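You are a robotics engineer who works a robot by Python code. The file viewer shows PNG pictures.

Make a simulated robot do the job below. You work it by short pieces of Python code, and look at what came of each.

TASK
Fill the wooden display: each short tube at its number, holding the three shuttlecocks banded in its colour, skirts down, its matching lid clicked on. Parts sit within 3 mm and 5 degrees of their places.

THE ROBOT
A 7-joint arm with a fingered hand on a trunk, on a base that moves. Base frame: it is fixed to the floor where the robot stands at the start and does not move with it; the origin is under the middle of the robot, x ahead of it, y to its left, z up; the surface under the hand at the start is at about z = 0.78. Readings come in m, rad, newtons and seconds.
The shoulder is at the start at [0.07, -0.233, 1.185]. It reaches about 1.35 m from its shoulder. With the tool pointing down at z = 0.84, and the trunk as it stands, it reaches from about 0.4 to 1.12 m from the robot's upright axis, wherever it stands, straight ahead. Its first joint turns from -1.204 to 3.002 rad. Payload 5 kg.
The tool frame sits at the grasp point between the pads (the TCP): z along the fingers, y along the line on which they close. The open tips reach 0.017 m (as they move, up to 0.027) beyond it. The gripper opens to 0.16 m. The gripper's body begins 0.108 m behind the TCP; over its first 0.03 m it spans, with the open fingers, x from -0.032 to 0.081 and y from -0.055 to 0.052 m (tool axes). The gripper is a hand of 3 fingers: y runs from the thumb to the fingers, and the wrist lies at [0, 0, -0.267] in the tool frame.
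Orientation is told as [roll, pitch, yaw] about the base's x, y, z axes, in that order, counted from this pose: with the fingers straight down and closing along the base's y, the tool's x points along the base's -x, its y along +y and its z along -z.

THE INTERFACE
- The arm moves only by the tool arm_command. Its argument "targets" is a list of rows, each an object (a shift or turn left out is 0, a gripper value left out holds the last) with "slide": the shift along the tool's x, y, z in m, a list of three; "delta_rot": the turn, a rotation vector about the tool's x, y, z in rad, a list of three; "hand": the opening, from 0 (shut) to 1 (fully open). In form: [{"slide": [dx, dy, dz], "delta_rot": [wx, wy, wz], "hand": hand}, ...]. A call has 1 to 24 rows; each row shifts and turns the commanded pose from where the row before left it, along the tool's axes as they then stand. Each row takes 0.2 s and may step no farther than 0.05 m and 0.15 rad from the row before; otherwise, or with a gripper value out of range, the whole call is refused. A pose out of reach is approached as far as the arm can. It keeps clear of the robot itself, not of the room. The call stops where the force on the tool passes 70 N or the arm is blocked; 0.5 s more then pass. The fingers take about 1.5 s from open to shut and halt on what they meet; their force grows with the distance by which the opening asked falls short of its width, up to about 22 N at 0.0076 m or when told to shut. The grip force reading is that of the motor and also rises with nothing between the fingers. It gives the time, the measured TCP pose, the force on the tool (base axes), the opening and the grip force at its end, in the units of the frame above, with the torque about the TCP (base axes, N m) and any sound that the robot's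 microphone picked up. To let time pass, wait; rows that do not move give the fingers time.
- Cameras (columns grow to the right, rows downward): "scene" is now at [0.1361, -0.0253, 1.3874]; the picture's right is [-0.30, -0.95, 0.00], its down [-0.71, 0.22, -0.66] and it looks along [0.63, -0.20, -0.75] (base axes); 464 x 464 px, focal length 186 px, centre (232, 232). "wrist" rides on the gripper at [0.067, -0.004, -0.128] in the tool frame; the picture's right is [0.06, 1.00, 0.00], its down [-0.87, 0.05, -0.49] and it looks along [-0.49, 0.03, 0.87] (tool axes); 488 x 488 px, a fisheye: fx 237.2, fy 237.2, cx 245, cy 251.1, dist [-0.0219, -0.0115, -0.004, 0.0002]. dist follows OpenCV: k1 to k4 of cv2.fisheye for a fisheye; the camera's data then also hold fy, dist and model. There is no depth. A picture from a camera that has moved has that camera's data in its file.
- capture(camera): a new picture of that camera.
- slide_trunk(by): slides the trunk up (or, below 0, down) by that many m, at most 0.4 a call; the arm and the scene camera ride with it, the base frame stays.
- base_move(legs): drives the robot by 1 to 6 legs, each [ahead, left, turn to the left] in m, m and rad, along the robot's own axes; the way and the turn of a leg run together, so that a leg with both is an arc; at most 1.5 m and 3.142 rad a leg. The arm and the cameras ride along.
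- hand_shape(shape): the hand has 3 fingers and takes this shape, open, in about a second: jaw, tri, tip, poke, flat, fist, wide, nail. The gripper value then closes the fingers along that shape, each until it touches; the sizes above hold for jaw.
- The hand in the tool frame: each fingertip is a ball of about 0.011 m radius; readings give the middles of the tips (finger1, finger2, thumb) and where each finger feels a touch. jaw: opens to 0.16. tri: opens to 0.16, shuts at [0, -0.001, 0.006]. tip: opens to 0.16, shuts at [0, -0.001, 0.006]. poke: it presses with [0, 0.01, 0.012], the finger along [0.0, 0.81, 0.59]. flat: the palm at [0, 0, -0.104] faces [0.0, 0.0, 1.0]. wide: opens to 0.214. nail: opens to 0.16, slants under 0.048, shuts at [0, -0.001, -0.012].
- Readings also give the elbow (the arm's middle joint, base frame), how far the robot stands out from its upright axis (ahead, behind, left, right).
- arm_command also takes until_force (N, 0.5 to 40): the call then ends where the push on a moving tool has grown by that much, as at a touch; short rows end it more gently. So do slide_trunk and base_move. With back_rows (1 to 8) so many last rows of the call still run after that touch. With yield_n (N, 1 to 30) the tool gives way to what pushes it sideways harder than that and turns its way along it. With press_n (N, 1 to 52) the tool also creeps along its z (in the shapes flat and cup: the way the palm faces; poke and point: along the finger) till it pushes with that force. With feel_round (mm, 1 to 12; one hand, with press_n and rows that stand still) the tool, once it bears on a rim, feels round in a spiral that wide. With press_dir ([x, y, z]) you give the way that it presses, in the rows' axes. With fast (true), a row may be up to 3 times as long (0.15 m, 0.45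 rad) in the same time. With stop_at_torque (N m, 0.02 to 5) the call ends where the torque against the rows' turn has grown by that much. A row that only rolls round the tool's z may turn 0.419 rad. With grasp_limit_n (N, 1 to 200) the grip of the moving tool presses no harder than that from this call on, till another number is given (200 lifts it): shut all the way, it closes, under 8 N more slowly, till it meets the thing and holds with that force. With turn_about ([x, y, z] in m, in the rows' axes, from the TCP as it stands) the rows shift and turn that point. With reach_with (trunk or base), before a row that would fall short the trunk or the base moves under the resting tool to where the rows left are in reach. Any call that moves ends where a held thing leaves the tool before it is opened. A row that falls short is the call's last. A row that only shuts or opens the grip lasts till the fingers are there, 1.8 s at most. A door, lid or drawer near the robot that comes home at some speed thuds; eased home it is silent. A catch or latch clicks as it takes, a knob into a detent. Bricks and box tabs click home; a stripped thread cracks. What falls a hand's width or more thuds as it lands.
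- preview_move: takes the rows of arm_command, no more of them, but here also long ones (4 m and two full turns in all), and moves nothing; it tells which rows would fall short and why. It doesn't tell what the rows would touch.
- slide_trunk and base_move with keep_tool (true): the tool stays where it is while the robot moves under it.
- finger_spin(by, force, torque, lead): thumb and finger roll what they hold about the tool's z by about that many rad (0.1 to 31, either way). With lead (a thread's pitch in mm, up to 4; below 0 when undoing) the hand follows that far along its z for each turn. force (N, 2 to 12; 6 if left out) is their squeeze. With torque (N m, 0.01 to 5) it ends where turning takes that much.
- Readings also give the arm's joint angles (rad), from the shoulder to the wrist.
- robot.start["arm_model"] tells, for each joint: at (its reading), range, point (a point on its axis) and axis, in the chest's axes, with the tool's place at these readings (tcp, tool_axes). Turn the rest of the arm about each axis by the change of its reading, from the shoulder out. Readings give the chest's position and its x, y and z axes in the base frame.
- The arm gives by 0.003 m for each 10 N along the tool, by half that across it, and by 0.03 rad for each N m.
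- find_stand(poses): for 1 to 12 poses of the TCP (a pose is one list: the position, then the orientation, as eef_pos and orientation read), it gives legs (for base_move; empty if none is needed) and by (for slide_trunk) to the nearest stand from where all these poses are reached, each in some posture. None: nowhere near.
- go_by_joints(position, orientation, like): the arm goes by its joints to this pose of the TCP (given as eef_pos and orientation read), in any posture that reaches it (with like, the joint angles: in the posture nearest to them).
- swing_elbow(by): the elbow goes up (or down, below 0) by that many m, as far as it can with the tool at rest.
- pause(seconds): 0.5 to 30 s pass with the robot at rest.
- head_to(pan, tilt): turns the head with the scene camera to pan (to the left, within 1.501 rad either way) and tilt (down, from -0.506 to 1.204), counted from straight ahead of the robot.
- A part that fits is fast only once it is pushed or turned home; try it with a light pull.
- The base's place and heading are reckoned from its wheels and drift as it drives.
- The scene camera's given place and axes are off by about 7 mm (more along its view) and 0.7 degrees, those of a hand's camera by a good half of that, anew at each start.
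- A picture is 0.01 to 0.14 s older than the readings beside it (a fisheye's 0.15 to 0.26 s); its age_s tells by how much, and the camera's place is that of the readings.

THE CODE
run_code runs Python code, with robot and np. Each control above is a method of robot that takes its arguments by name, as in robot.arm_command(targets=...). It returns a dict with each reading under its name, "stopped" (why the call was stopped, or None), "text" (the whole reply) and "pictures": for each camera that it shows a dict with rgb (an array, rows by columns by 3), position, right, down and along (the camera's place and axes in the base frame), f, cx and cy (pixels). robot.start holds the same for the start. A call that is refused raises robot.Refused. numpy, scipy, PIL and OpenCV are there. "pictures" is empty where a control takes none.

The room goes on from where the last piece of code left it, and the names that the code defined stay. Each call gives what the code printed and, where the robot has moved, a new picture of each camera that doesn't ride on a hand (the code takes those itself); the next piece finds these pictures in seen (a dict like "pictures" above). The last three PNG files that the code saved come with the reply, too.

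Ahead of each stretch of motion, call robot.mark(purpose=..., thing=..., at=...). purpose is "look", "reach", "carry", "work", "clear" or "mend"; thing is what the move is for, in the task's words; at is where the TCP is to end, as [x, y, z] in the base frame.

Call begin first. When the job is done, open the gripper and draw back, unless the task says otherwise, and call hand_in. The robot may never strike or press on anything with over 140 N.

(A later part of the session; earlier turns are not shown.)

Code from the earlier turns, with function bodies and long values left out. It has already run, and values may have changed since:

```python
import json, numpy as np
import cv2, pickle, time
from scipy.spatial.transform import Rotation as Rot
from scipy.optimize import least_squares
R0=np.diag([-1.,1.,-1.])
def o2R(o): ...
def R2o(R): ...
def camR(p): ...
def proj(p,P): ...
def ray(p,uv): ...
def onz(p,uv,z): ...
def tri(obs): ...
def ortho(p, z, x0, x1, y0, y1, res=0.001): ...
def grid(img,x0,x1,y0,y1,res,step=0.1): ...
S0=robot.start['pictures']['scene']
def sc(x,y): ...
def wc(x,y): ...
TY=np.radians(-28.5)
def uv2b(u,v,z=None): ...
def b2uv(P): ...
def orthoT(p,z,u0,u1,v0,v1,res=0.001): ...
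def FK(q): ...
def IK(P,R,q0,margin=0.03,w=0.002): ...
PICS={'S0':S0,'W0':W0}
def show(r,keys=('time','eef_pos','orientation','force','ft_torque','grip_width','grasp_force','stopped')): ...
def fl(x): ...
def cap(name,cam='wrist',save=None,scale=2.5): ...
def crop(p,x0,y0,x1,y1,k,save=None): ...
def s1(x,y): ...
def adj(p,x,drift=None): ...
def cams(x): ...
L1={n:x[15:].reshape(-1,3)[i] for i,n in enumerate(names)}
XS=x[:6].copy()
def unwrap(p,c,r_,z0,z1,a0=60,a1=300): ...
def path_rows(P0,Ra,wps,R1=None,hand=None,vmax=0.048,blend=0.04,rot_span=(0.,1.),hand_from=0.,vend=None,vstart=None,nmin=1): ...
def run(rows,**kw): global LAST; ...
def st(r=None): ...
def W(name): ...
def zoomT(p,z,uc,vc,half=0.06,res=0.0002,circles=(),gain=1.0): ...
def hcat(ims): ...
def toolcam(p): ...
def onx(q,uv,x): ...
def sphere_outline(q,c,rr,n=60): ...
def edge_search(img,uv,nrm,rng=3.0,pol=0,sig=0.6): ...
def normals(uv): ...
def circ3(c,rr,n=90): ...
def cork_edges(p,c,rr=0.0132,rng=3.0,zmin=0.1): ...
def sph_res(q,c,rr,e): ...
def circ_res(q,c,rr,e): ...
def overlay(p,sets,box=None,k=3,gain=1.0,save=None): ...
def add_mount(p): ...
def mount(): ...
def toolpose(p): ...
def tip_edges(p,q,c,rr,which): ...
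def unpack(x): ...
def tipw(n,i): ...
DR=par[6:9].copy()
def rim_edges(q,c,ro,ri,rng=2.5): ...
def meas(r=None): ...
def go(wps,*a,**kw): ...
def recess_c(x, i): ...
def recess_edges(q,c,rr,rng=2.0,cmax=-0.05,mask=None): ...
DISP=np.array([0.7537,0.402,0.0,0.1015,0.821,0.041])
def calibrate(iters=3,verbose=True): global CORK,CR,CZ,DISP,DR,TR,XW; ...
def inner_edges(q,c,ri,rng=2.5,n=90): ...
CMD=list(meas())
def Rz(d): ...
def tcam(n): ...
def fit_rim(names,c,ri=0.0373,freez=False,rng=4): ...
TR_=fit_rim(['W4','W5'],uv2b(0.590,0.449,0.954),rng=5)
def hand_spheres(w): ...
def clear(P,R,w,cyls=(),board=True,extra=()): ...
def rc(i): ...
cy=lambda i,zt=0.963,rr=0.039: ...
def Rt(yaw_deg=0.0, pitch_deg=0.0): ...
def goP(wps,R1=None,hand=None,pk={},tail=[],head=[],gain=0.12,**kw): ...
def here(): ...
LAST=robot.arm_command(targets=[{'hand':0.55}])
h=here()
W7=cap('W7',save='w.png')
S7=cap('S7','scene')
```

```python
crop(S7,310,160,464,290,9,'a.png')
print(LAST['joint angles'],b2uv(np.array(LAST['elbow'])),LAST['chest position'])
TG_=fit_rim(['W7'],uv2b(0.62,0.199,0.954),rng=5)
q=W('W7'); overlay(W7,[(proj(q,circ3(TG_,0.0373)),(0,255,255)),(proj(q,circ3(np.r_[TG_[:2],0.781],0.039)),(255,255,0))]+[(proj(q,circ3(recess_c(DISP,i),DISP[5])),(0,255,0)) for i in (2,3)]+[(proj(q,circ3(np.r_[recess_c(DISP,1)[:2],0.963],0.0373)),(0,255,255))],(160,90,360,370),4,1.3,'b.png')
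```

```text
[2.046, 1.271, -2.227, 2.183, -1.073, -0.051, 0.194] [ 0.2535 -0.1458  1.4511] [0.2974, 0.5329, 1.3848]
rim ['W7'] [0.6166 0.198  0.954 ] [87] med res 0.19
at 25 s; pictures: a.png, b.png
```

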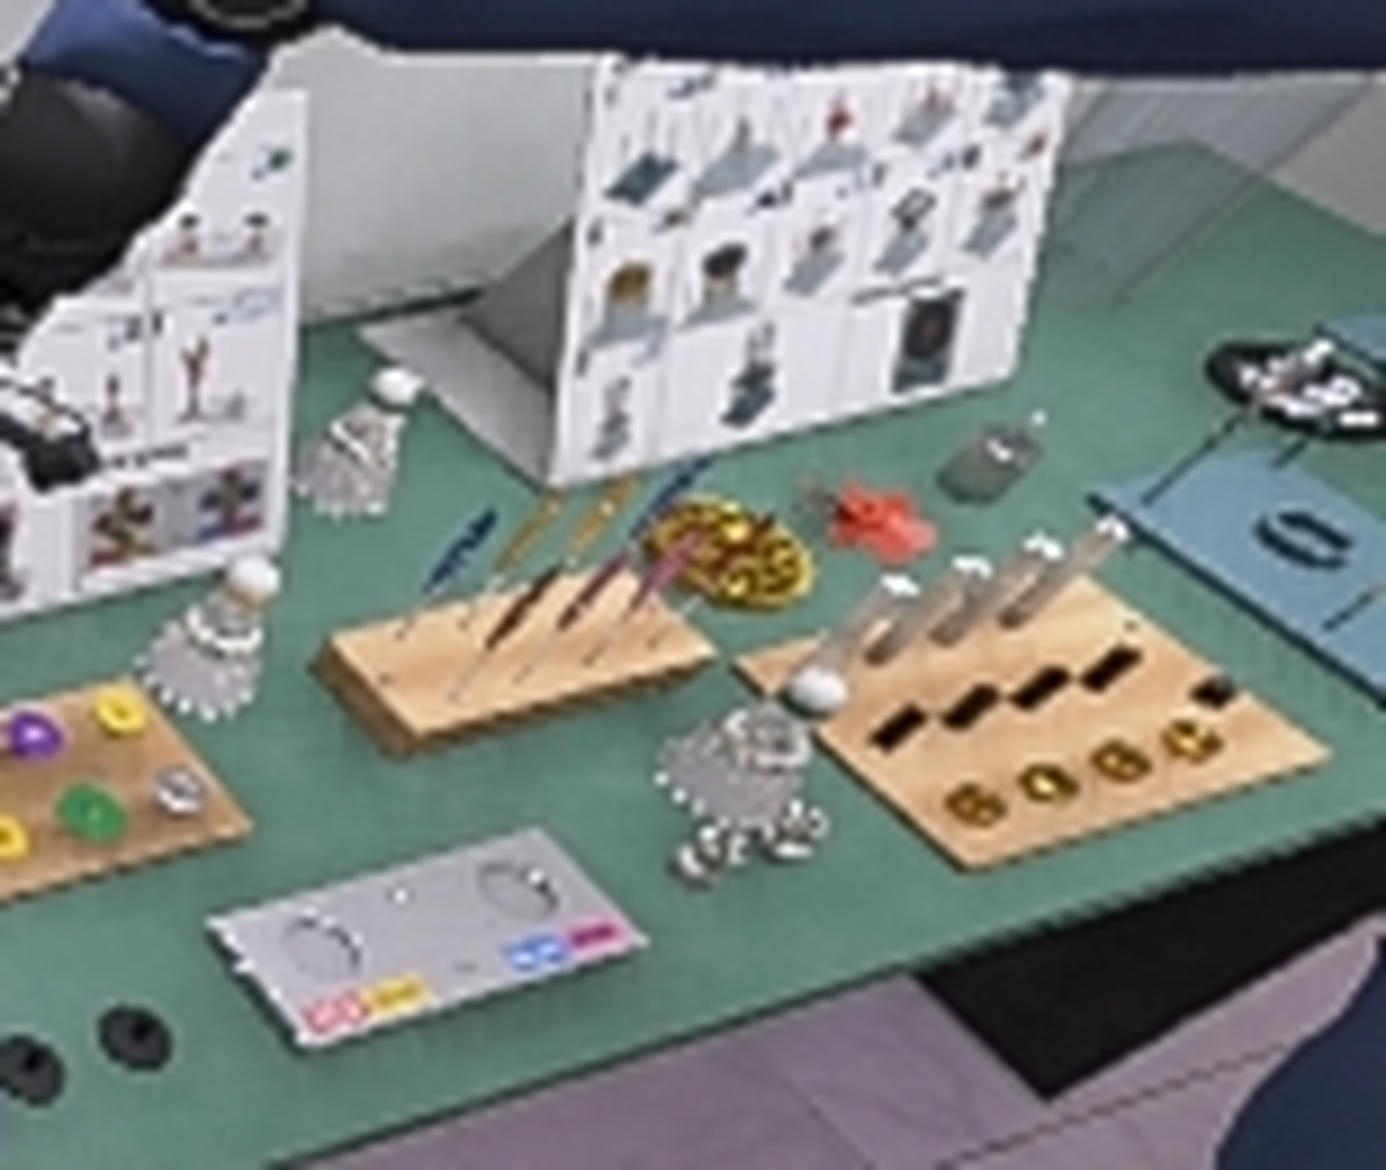

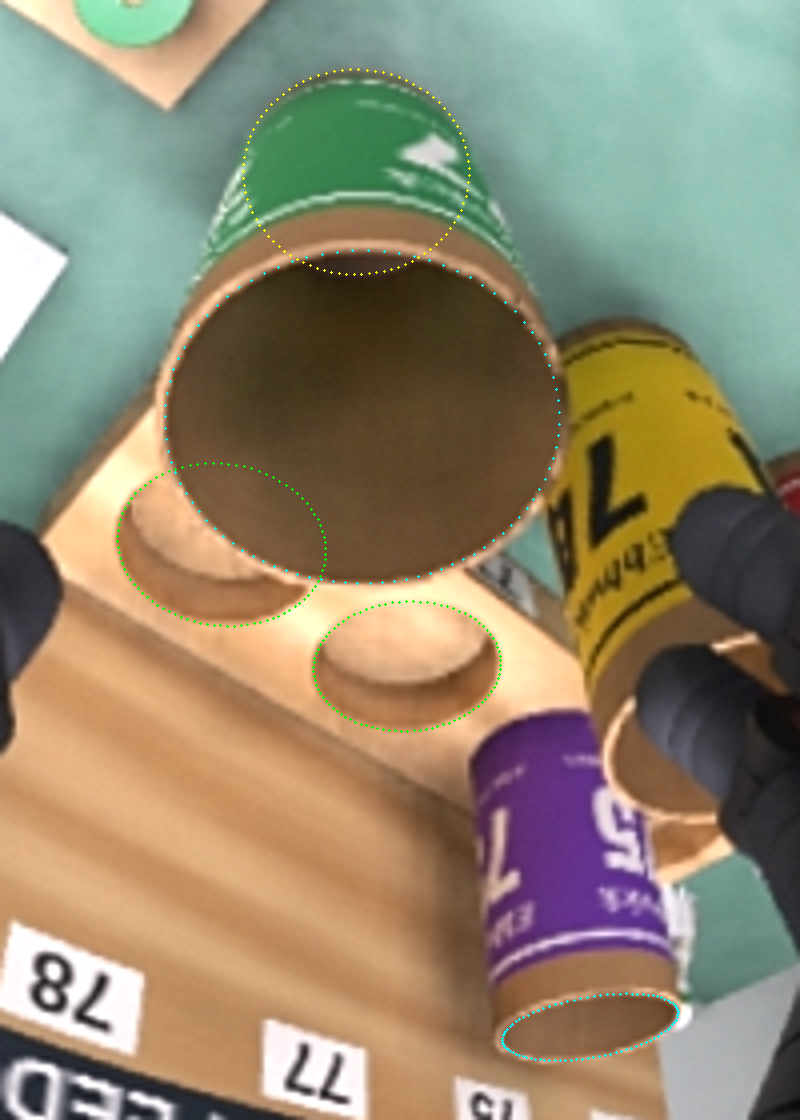

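```python
def grip_tube(c,name,R=None):
    R=CMD[1] if R is None else R
    G=np.r_[c[:2],0.9415]-R@np.array([0,0.0005,0.0057])
    robot.mark(purpose='reach',thing=name,at=fl(G))
    return goP([G+[0,0,0.03],G],R,pk=dict(vmax=0.02,blend=0.01,vend=0.005),tail=[{'hand':0.0}],grasp_limit_n=10)
r=grip_tube(TG_,'green tube 77')
W8=cap('W8',save='w.png')
def check_tube(n,c0):
    c=fit_rim([n],c0,freez=True); q=W(n)
    overlay(PICS[n],[(proj(q,circ3(c,0.0373)),(0,255,255)),(proj(q,circ3(np.r_[c0[:2],0.781],0.039)),(255,255,0))],(160,90,340,330),5,1.4,'a.png')
    return c
c=check_tube('W8',TG_)
```

```text
t=28.5 rows 6 at [0.6159 0.1968 0.9474] err [0.2 0.1 0.4] [ 0.18 -0.08  0.11] F [0.0, -0.8, 0.0] w 0.0717 gf 9.9
    touch: [[0.0118, 0.0369, 0.0066], [-0.013, 0.0363, 0.0054], [-0.0004, -0.0398, 0.0052]]
rim ['W8'] [0.6165 0.1971 0.9549] [88] med res 0.20
at 29 s; pictures: scene, w.png, a.png
```

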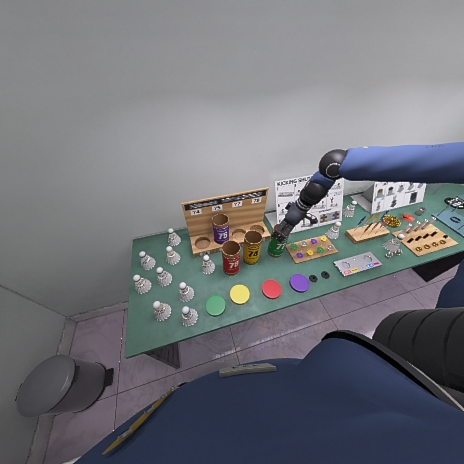

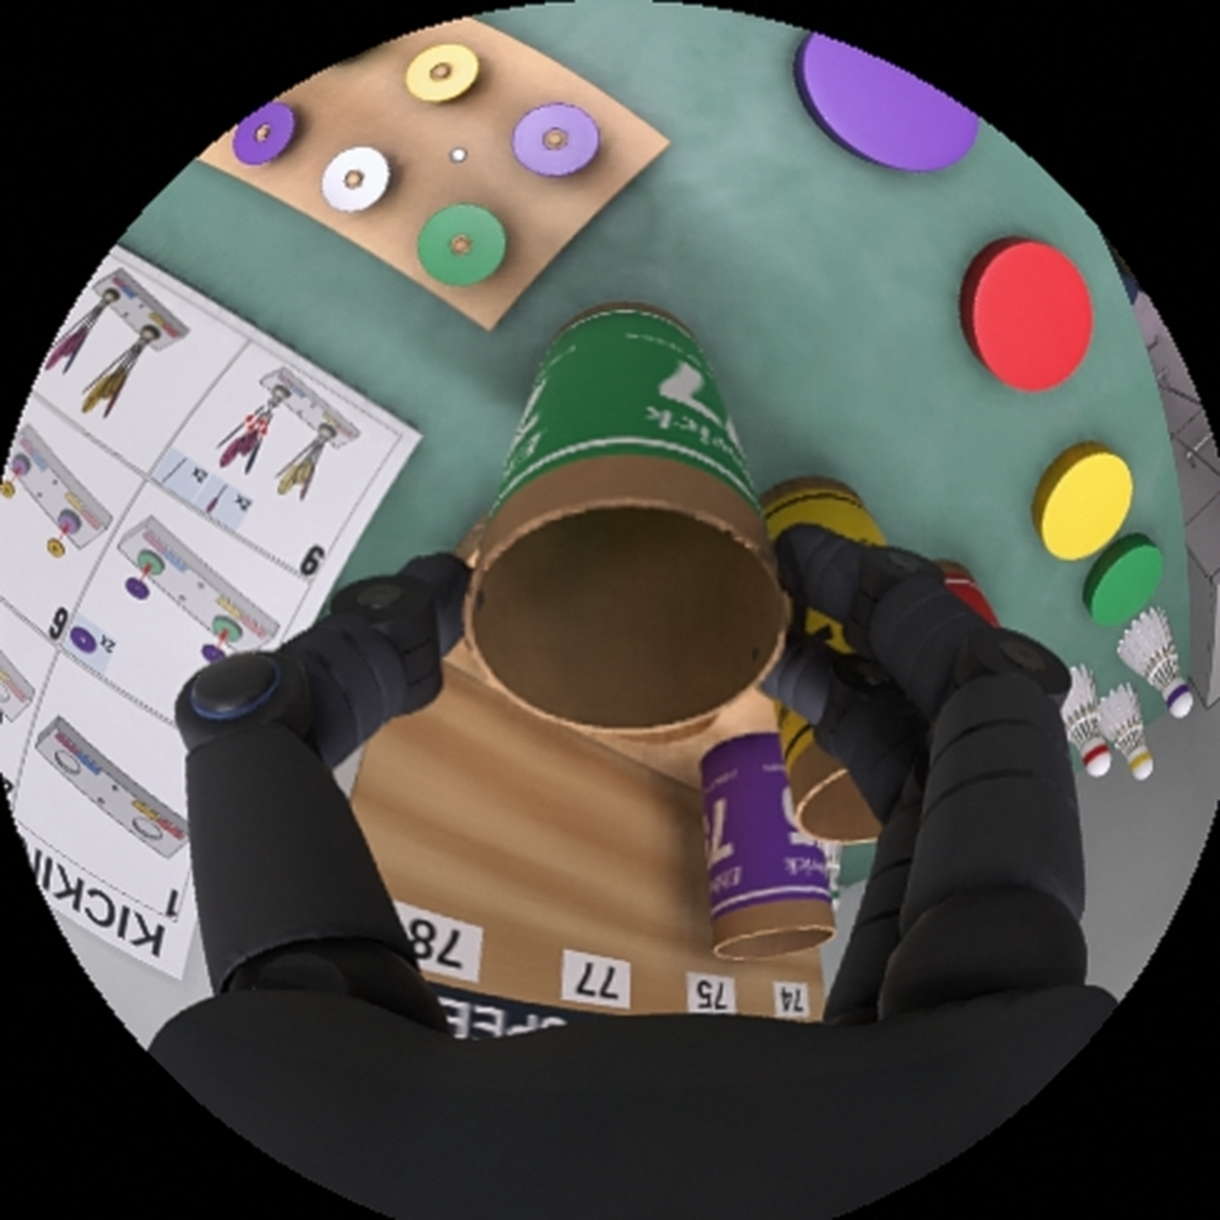

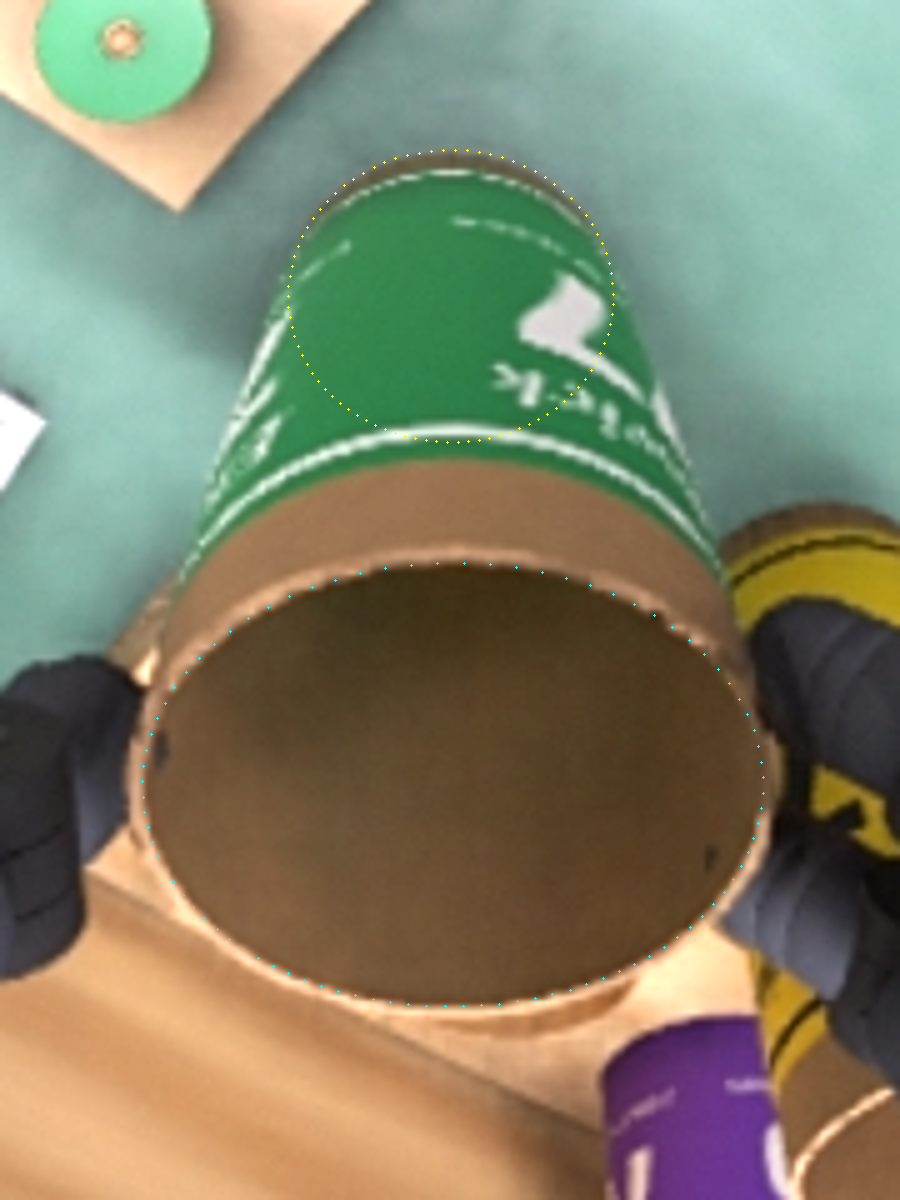

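```python
def foot_fit(n,c,z=0.781,rr=0.039):
    q=W(n); xx=np.r_[c[:2],z]
    toc=q['position'][:2]-c[:2]; toc/=np.linalg.norm(toc); t=np.linspace(0,2*np.pi,120,endpoint=False); cs=np.cos(t)*toc[0]+np.sin(t)*toc[1]
    rgb=q['rgb'].astype(float); img=(rgb[...,1]+rgb[...,2]-rgb[...,0])[...,None]
    uv=proj(q,circ3(xx,rr,120)); e,m=edge_search(img,uv,normals(uv),1.5,pol=1); e=e[(cs>0.55)&(m>3)]
    s_=least_squares(lambda x:circ_res(q,np.r_[x,z],rr,e),xx[:2],loss='soft_l1',f_scale=0.3)
    print('foot',n,b2uv(np.r_[s_.x,z]),len(e),'med res %.2f'%np.median(np.abs(s_.fun))); return np.r_[s_.x,z]
foot_fit('W7',TG_); ft=foot_fit('W8',TG_)
def inhand(n,cb):
    P,R=toolpose(PICS[n]); return R.T@(cb-P),R
bot_t,Rg=inhand('W8',0.5*(ft+np.r_[TG_[:2],0.781]))
Rp=Rz(2)@Rg; tgt=recess_c(DISP,2); Hh=np.r_[tgt[:2],0.830]-Rp@bot_t; hu=b2uv(Hh); h=here(); print(hu)
print('clear',clear(Hh-[0,0,0.04],Rp,0.086,[cy(1)]))
robot.mark(purpose='carry',thing='green tube 77',at=fl(Hh-[0,0,0.04]))
r=go([(h[0],h[1],1.012),(0.735,0.255,1.018),(hu[0],hu[1],1.014),tuple(hu)],Rp,pk=dict(blend=[0.025,0.06,0.015],vmax=0.04,vend=0.005))
W9=cap('W9',save='w.png')
def patch_shift(a,b,box):
    A=cv2.cvtColor(PICS[a]['rgb'],cv2.COLOR_RGB2GRAY).astype(np.float32); B=cv2.cvtColor(PICS[b]['rgb'],cv2.COLOR_RGB2GRAY).astype(np.float32)
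    x0,y0,x1,y1=box; M=np.array([[1,0,x0],[0,1,y0]],np.float32)
    cc,M=cv2.findTransformECC(A[y0:y1,x0:x1],B,M,cv2.MOTION_TRANSLATION,(3,50,1e-5),None,3); return cc,M[:,2]-[x0,y0]
print(patch_shift('W8','W9',(232,126,272,160)))
def align_view(n,i,box=(205,105,295,175)):
    q=W(n); P,R=toolpose(PICS[n]); b=P+R@bot_t; t=recess_c(DISP,i); print('foot',b2uv(b),'recess',b2uv(t))
    a=overlay(PICS[n],[(proj(q,circ3(b,0.039)),(255,0,0)),(proj(q,circ3(t,DISP[5])),(0,0,255))],box,14,1.2,'a.png'); return b,t
b,t=align_view('W9',2)
```

```text
foot W7 [0.6165 0.1973 0.781 ] 36 med res 0.16
foot W8 [0.6171 0.1979 0.781 ] 38 med res 0.11
[0.7539 0.35   0.9964]
clear [7.5 5.5]
t=31.3 rows 12 at [0.7536 0.3499 0.9984] err [-0.3 -0.1  2. ] [ 0.37 -0.12 -0.01] F [-0.2, -1.0, -0.8] w 0.0716 gf 10.2
    touch: [[0.0117, 0.0371, 0.007], [-0.0133, 0.0367, 0.0057], [-0.0006, -0.0399, 0.0058]]
(0.9741335650653561, array([-0.1518,  0.1389]))
foot [0.7543 0.3523 0.832 ] recess [0.7548 0.3512 0.8208]
at 31 s; pictures: scene, w.png, a.png
```

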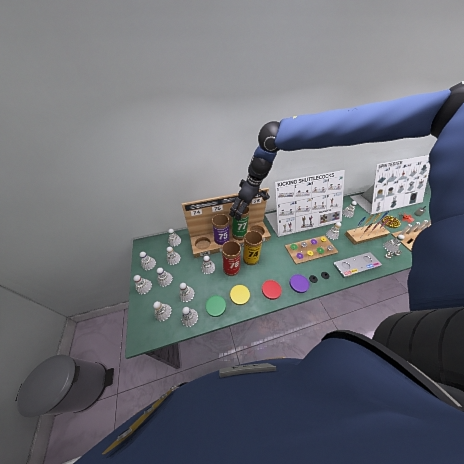

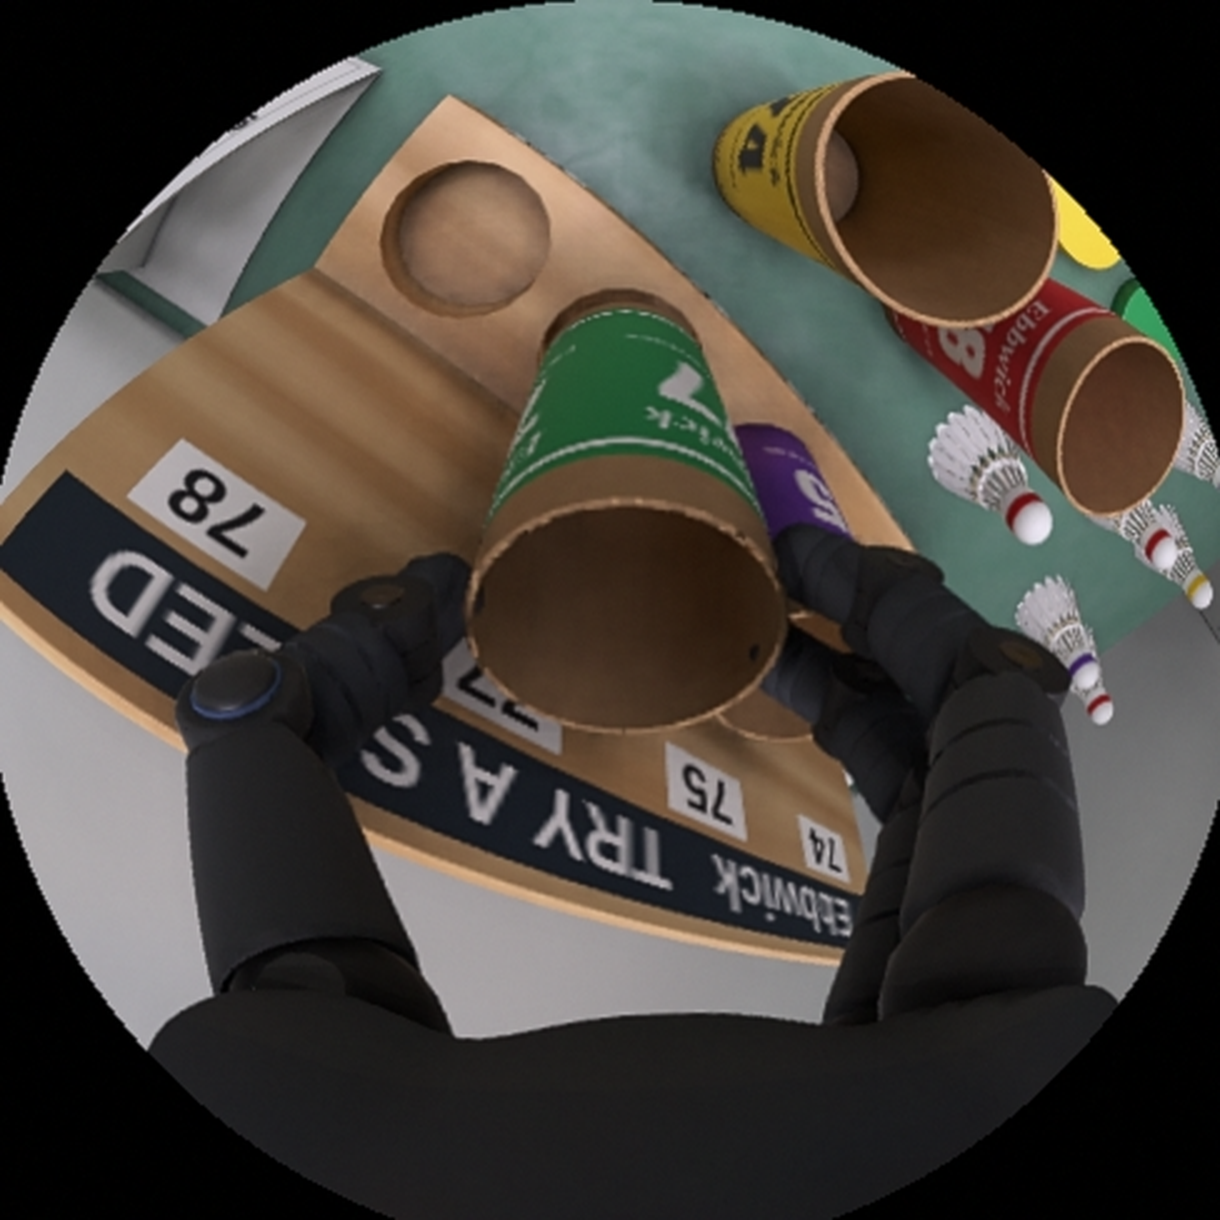

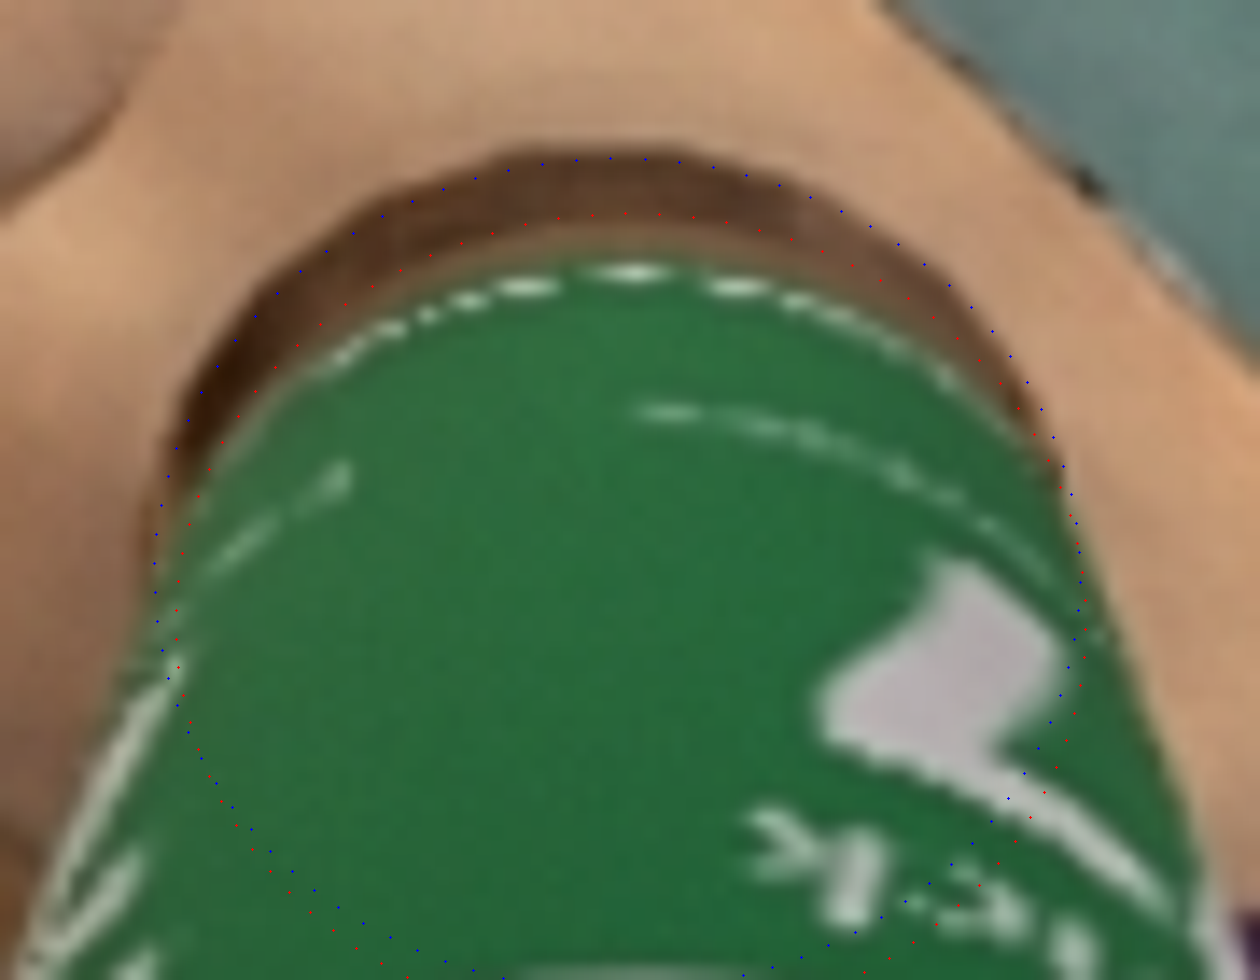

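```python
def recess_near(n,i):
    q=W(n); c=recess_c(DISP,i); toc=q['position'][:2]-c[:2]; toc/=np.linalg.norm(toc)
    t=np.linspace(0,2*np.pi,120,endpoint=False); cs=np.cos(t)*toc[0]+np.sin(t)*toc[1]
    uv=proj(q,circ3(c,DISP[5],120)); e,m=edge_search(q['rgb'].astype(float),uv,normals(uv),2,pol=1); e=e[(cs>0.45)&(m>8)]
    s_=least_squares(lambda x:np.r_[circ_res(q,np.r_[x,c[2]],DISP[5],e),(x-c[:2])/0.003],c[:2],loss='soft_l1',f_scale=0.3)
    print('recess seen',b2uv(np.r_[s_.x,c[2]]),len(e),'med res %.2f'%np.median(np.abs(s_.fun))); return np.r_[s_.x,c[2]]
def insert_tube(n,i,name,wm=0.55):
    t=recess_near(n,i); P,R=toolpose(PICS[n])
    foot=wm*(P+R@bot_t)+(1-wm)*(CMD[0]+CMD[1]@bot_t); d=np.r_[(t-foot)[:2],0]; print('shift mm',b2uv(d)*1000)
    Pc=CMD[0]+d; zb=(CMD[1]@bot_t)[2]
    robot.mark(purpose='carry',thing=name,at=fl(np.r_[Pc[:2],0.79-zb]))
    r=goP([np.r_[Pc[:2],0.827-zb],np.r_[Pc[:2],0.786-zb]],CMD[1],pk=dict(vmax=0.005,vstart=0.0025,vend=0.003,blend=0.001),until_force=4)
    P,R=meas(); print('foot now',b2uv(P+R@bot_t)); return (P+R@bot_t)[2]
zf=insert_tube('W9',2,'green tube 77')
W10=cap('W10',save='w.png')
```

```text
recess seen [0.7546 0.3498 0.8208] 42 med res 0.11
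shift mm [ 0.1261 -2.0945  0.    ]
t=34.1 rows 11 at [0.7545 0.3477 0.9562] err [ 0.5 -0.2  3.8] [ 0.41 -0.1  -0.01] F [-0.1, 0.2, 1.2] w 0.0714 gf 10.1
    touch: [[0.0126, 0.0371, 0.0073], [-0.0133, 0.0372, 0.0058], [-0.0002, -0.0401, 0.0048]] | stopped in row 11: the force on the tool changed by as much as was asked; the commanded pose now lies on the row's line, as far along as the tool got
foot now [0.755  0.3503 0.7898]
at 34 s; pictures: scene, w.png
```

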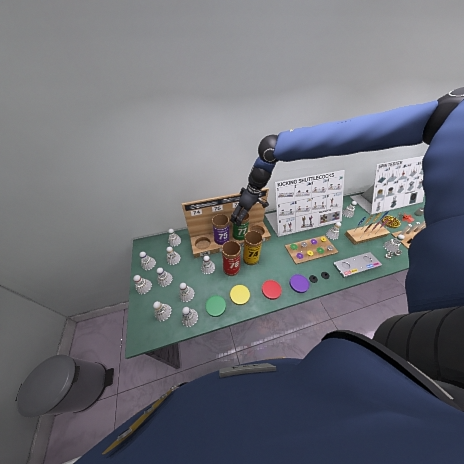

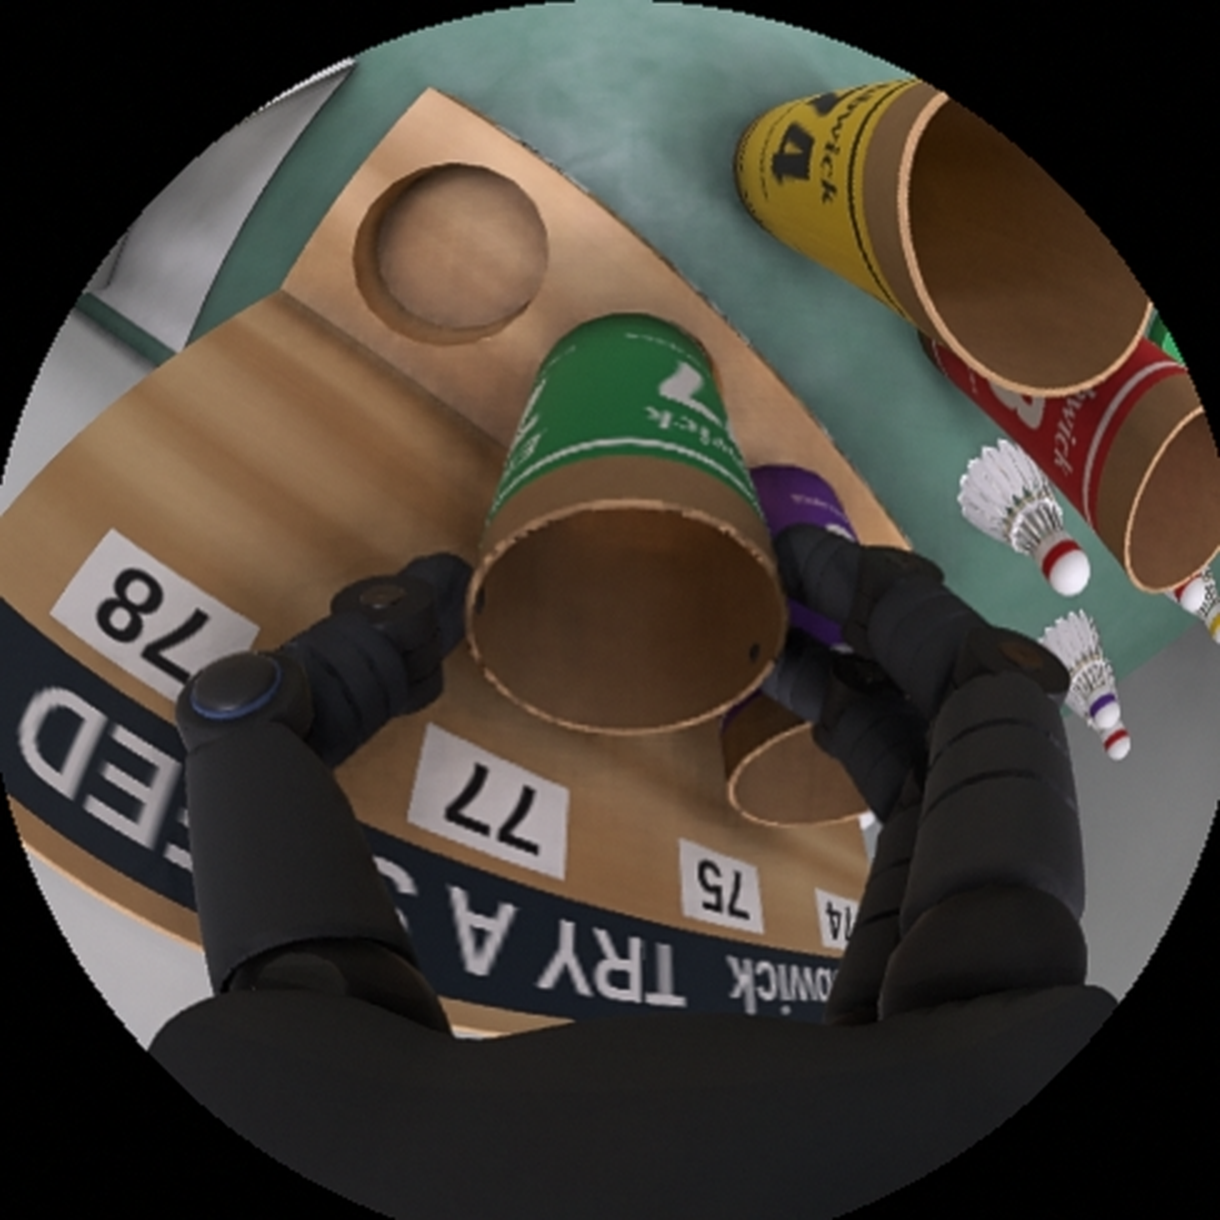

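```python
def release(name,hand):
    global LAST
    robot.mark(purpose='clear',thing=name,at=fl(CMD[0]+[0,0,0.05]))
    LAST=robot.arm_command(targets=[{'hand':hand}]); st()
print('pick clear',clear(uv2b(0.589,0.449,0.947),Rt(46,15),0.097,[(0.617,0.339,0.954,0.039)],False))
release('green tube 77',0.53)
robot.mark(purpose='reach',thing='red tube 78',at=fl(uv2b(0.589,0.449,0.947)))
h=here()
r=go([(h[0],h[1],1.02),(0.595,0.445,1.025),(0.589,0.449,1.0)],Rt(46,15),hand=0.6,pk=dict(blend=[0.03,0.05],rot_span=(0.4,0.95),hand_from=0.35))
W11=cap('W11',save='w.png')
TR_=fit_rim(['W11'],TR_,rng=4); foot_fit('W11',TR_)
```

```text
pick clear [13.6]
t=35.2 uvz [0.7531 0.348  0.9565] rpy [  0.77 -15.35  39.93] F [0.9, 0.8, 0.4] w 0.0844 gf 0.0 stopped None
    mean force: [-0.07, 0.37, 0.5] | joints allow a turn about the tool's z of: [2.793, -3.316]
t=37.3 rows 8 at [0.587  0.4487 1.0012] err [-2.  -0.3  1.2] [ 0.22 -0.07  0.11] F [-0.1, -0.1, 0.1] w 0.0939 gf 0.1
rim ['W11'] [0.5866 0.4497 0.954 ] [88] med res 0.19
foot W11 [0.5867 0.4501 0.781 ] 38 med res 0.10
at 37 s; pictures: scene, w.png
```

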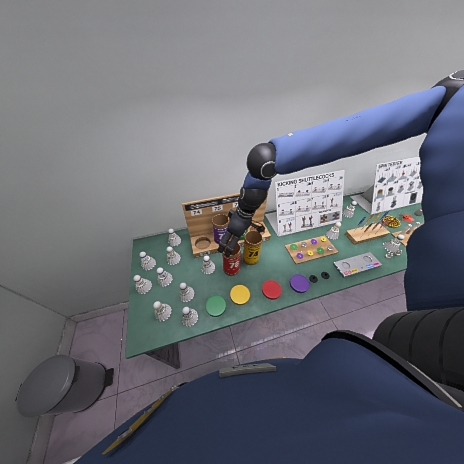

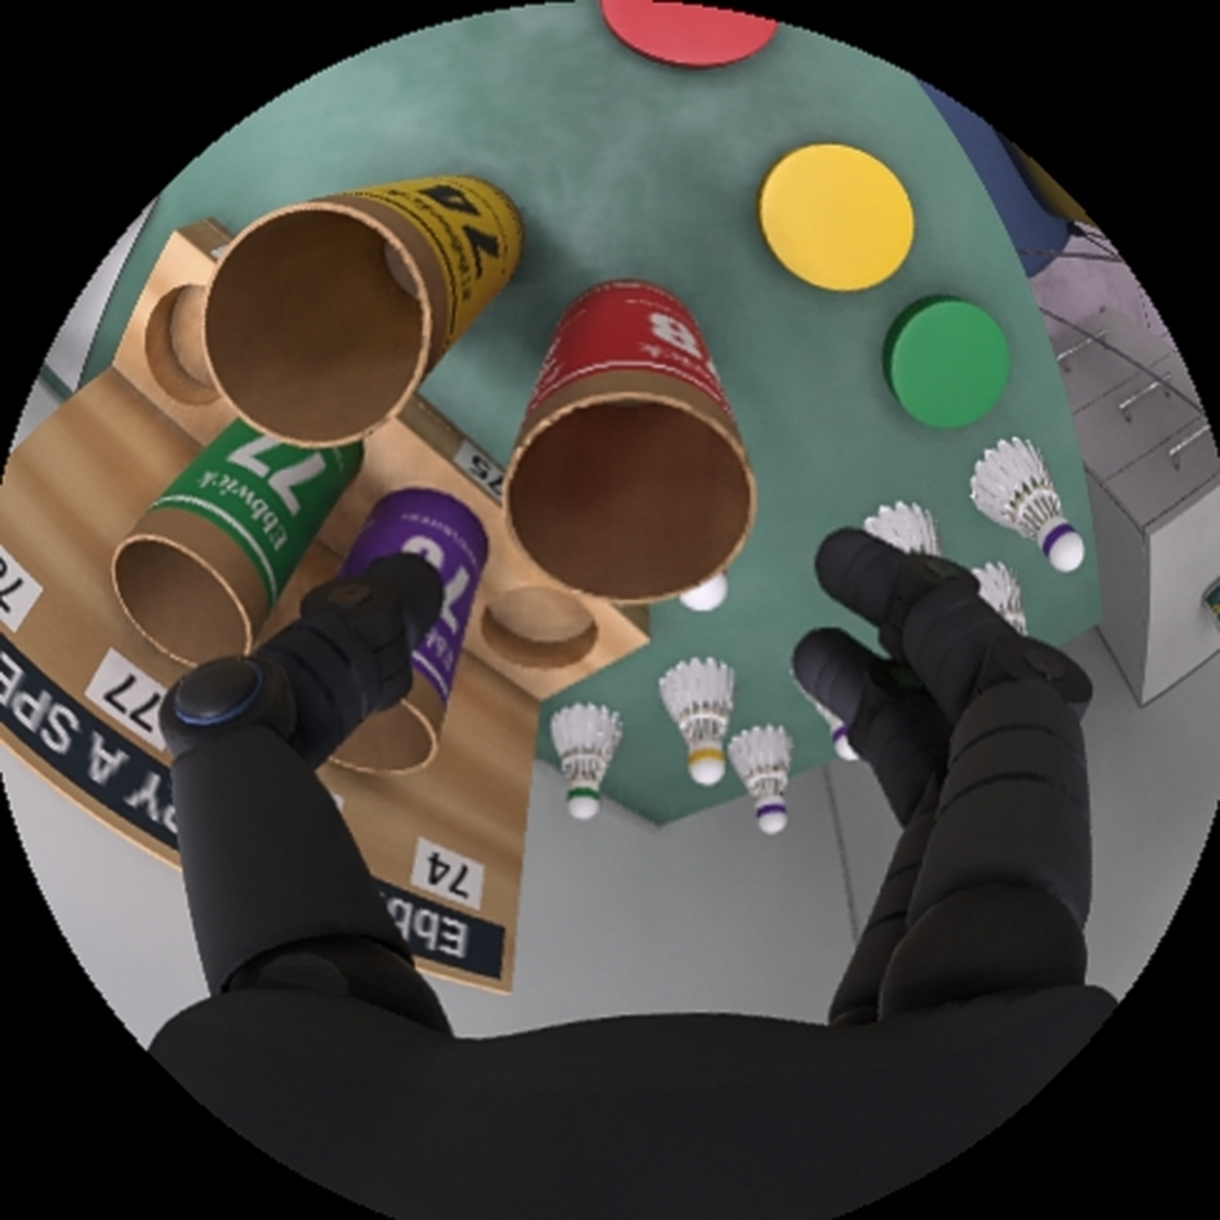

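```python
r=grip_tube(TR_,'red tube 78')
W12=cap('W12')
c=check_tube('W12',TR_); ft=foot_fit('W12',TR_)
def sb(x,y): return np.array([200+(x+.5)/6-.5,120+(y+.5)/6-.5])
def s4(x,y): return np.array([290+(x+.5)/10-.5,160+(y+.5)/10-.5])
def s7(x,y): return np.array([310+(x+.5)/9-.5,160+(y+.5)/9-.5])
print('poster BL',b2uv(tri([(W('W7'),wc(443,386)),(W('W8'),wc(423,434)),(W('W9'),wc(382,70))])[0]))
X,e=tri([(W('W8'),wc(181,979)),(adj(S0,XS,DR),sb(277,192))]); print('poster TL',b2uv(X),e)
```

```text
t=40.4 rows 6 at [0.585  0.448  0.9491] err [-1.  -0.3  2.1] [0.21 0.04 0.11] F [0.5, 0.1, 0.2] w 0.072 gf 10.1
    touch: [[0.0115, 0.0388, 0.0069], [-0.0125, 0.0387, 0.0054], [0.0006, -0.0379, 0.0047]]
rim ['W12'] [0.5847 0.4498 0.9557] [87] med res 0.30
foot W12 [0.5872 0.4495 0.781 ] 38 med res 0.11
poster BL [0.7057 0.1374 0.784 ]
poster TL [0.8482 0.1351 1.0465] [0.5736004752163797, 0.1716653731840006]
at 40 s; pictures: scene, a.png
```

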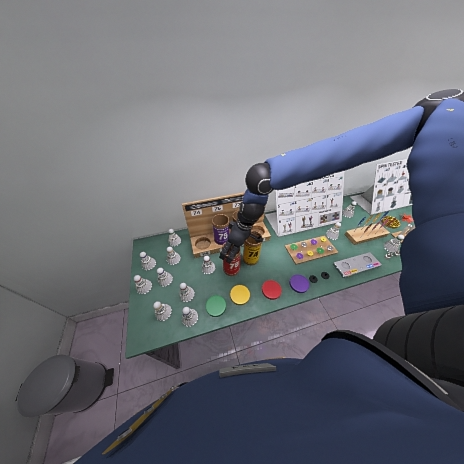

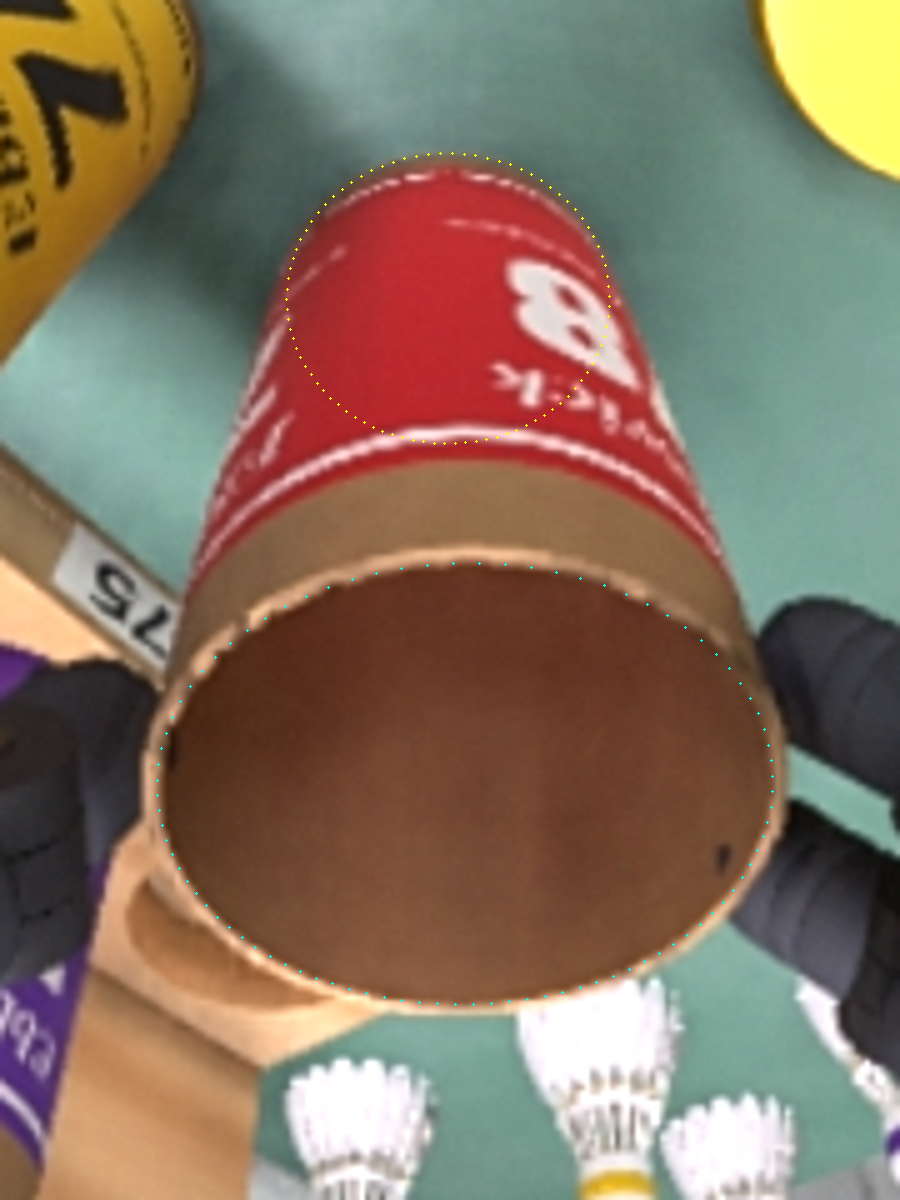

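```python
def upright(n,top,foot,yaw):
    P,R=toolpose(PICS[n]); a=top-foot; a/=np.linalg.norm(a); rv=np.cross(a,[0,0,1.]); print('lean deg',np.degrees(np.linalg.norm(rv)))
    return R.T@(foot-P), Rz(yaw)@Rot.from_rotvec(0.8*rv).as_matrix()@R
bot_t,Rp=upright('W12',c,0.5*(ft+np.r_[TR_[:2],0.781]),-6)
tgt=recess_c(DISP,3)+uv2b(0,-0.0007,0); Hh=np.r_[tgt[:2],0.830]-Rp@bot_t; hu=b2uv(Hh); h=here(); print(hu)
print('clear',clear(Hh-[0,0,0.04],Rp,0.086,[cy(2)]))
robot.mark(purpose='carry',thing='red tube 78',at=fl(Hh-[0,0,0.04]))
r=go([(h[0],h[1],1.158),(hu[0]-0.004,hu[1],1.158),(hu[0],hu[1],1.03),tuple(hu)],Rp,pk=dict(blend=[0.05,0.04,0.015],vend=0.005,rot_span=(0.1,0.7)))
W13=cap('W13',save='w.png')
print(patch_shift('W12','W13',(232,126,272,160)))
b,t=align_view('W13',3); recess_near('W13',3)
```

```text
lean deg 0.734475979823181
[0.7536 0.247  0.9981]
clear [8.6 6.1]
t=44.2 rows 17 at [0.7544 0.2485 0.9981] err [0.8 1.5 0. ] [ 0.12 -0.04  0.07] F [0.9, -0.2, 0.1] w 0.0717 gf 10.2
    touch: [[0.0121, 0.0382, 0.0068], [-0.0125, 0.0381, 0.0063], [0.0005, -0.0392, 0.0049]]
(0.9824870178095995, array([0.0605, 0.6162]))
foot [0.7548 0.2507 0.83  ] recess [0.754  0.2495 0.8208]
recess seen [0.754  0.25   0.8208] 42 med res 0.12
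at 44 s; pictures: scene, w.png, a.png
```

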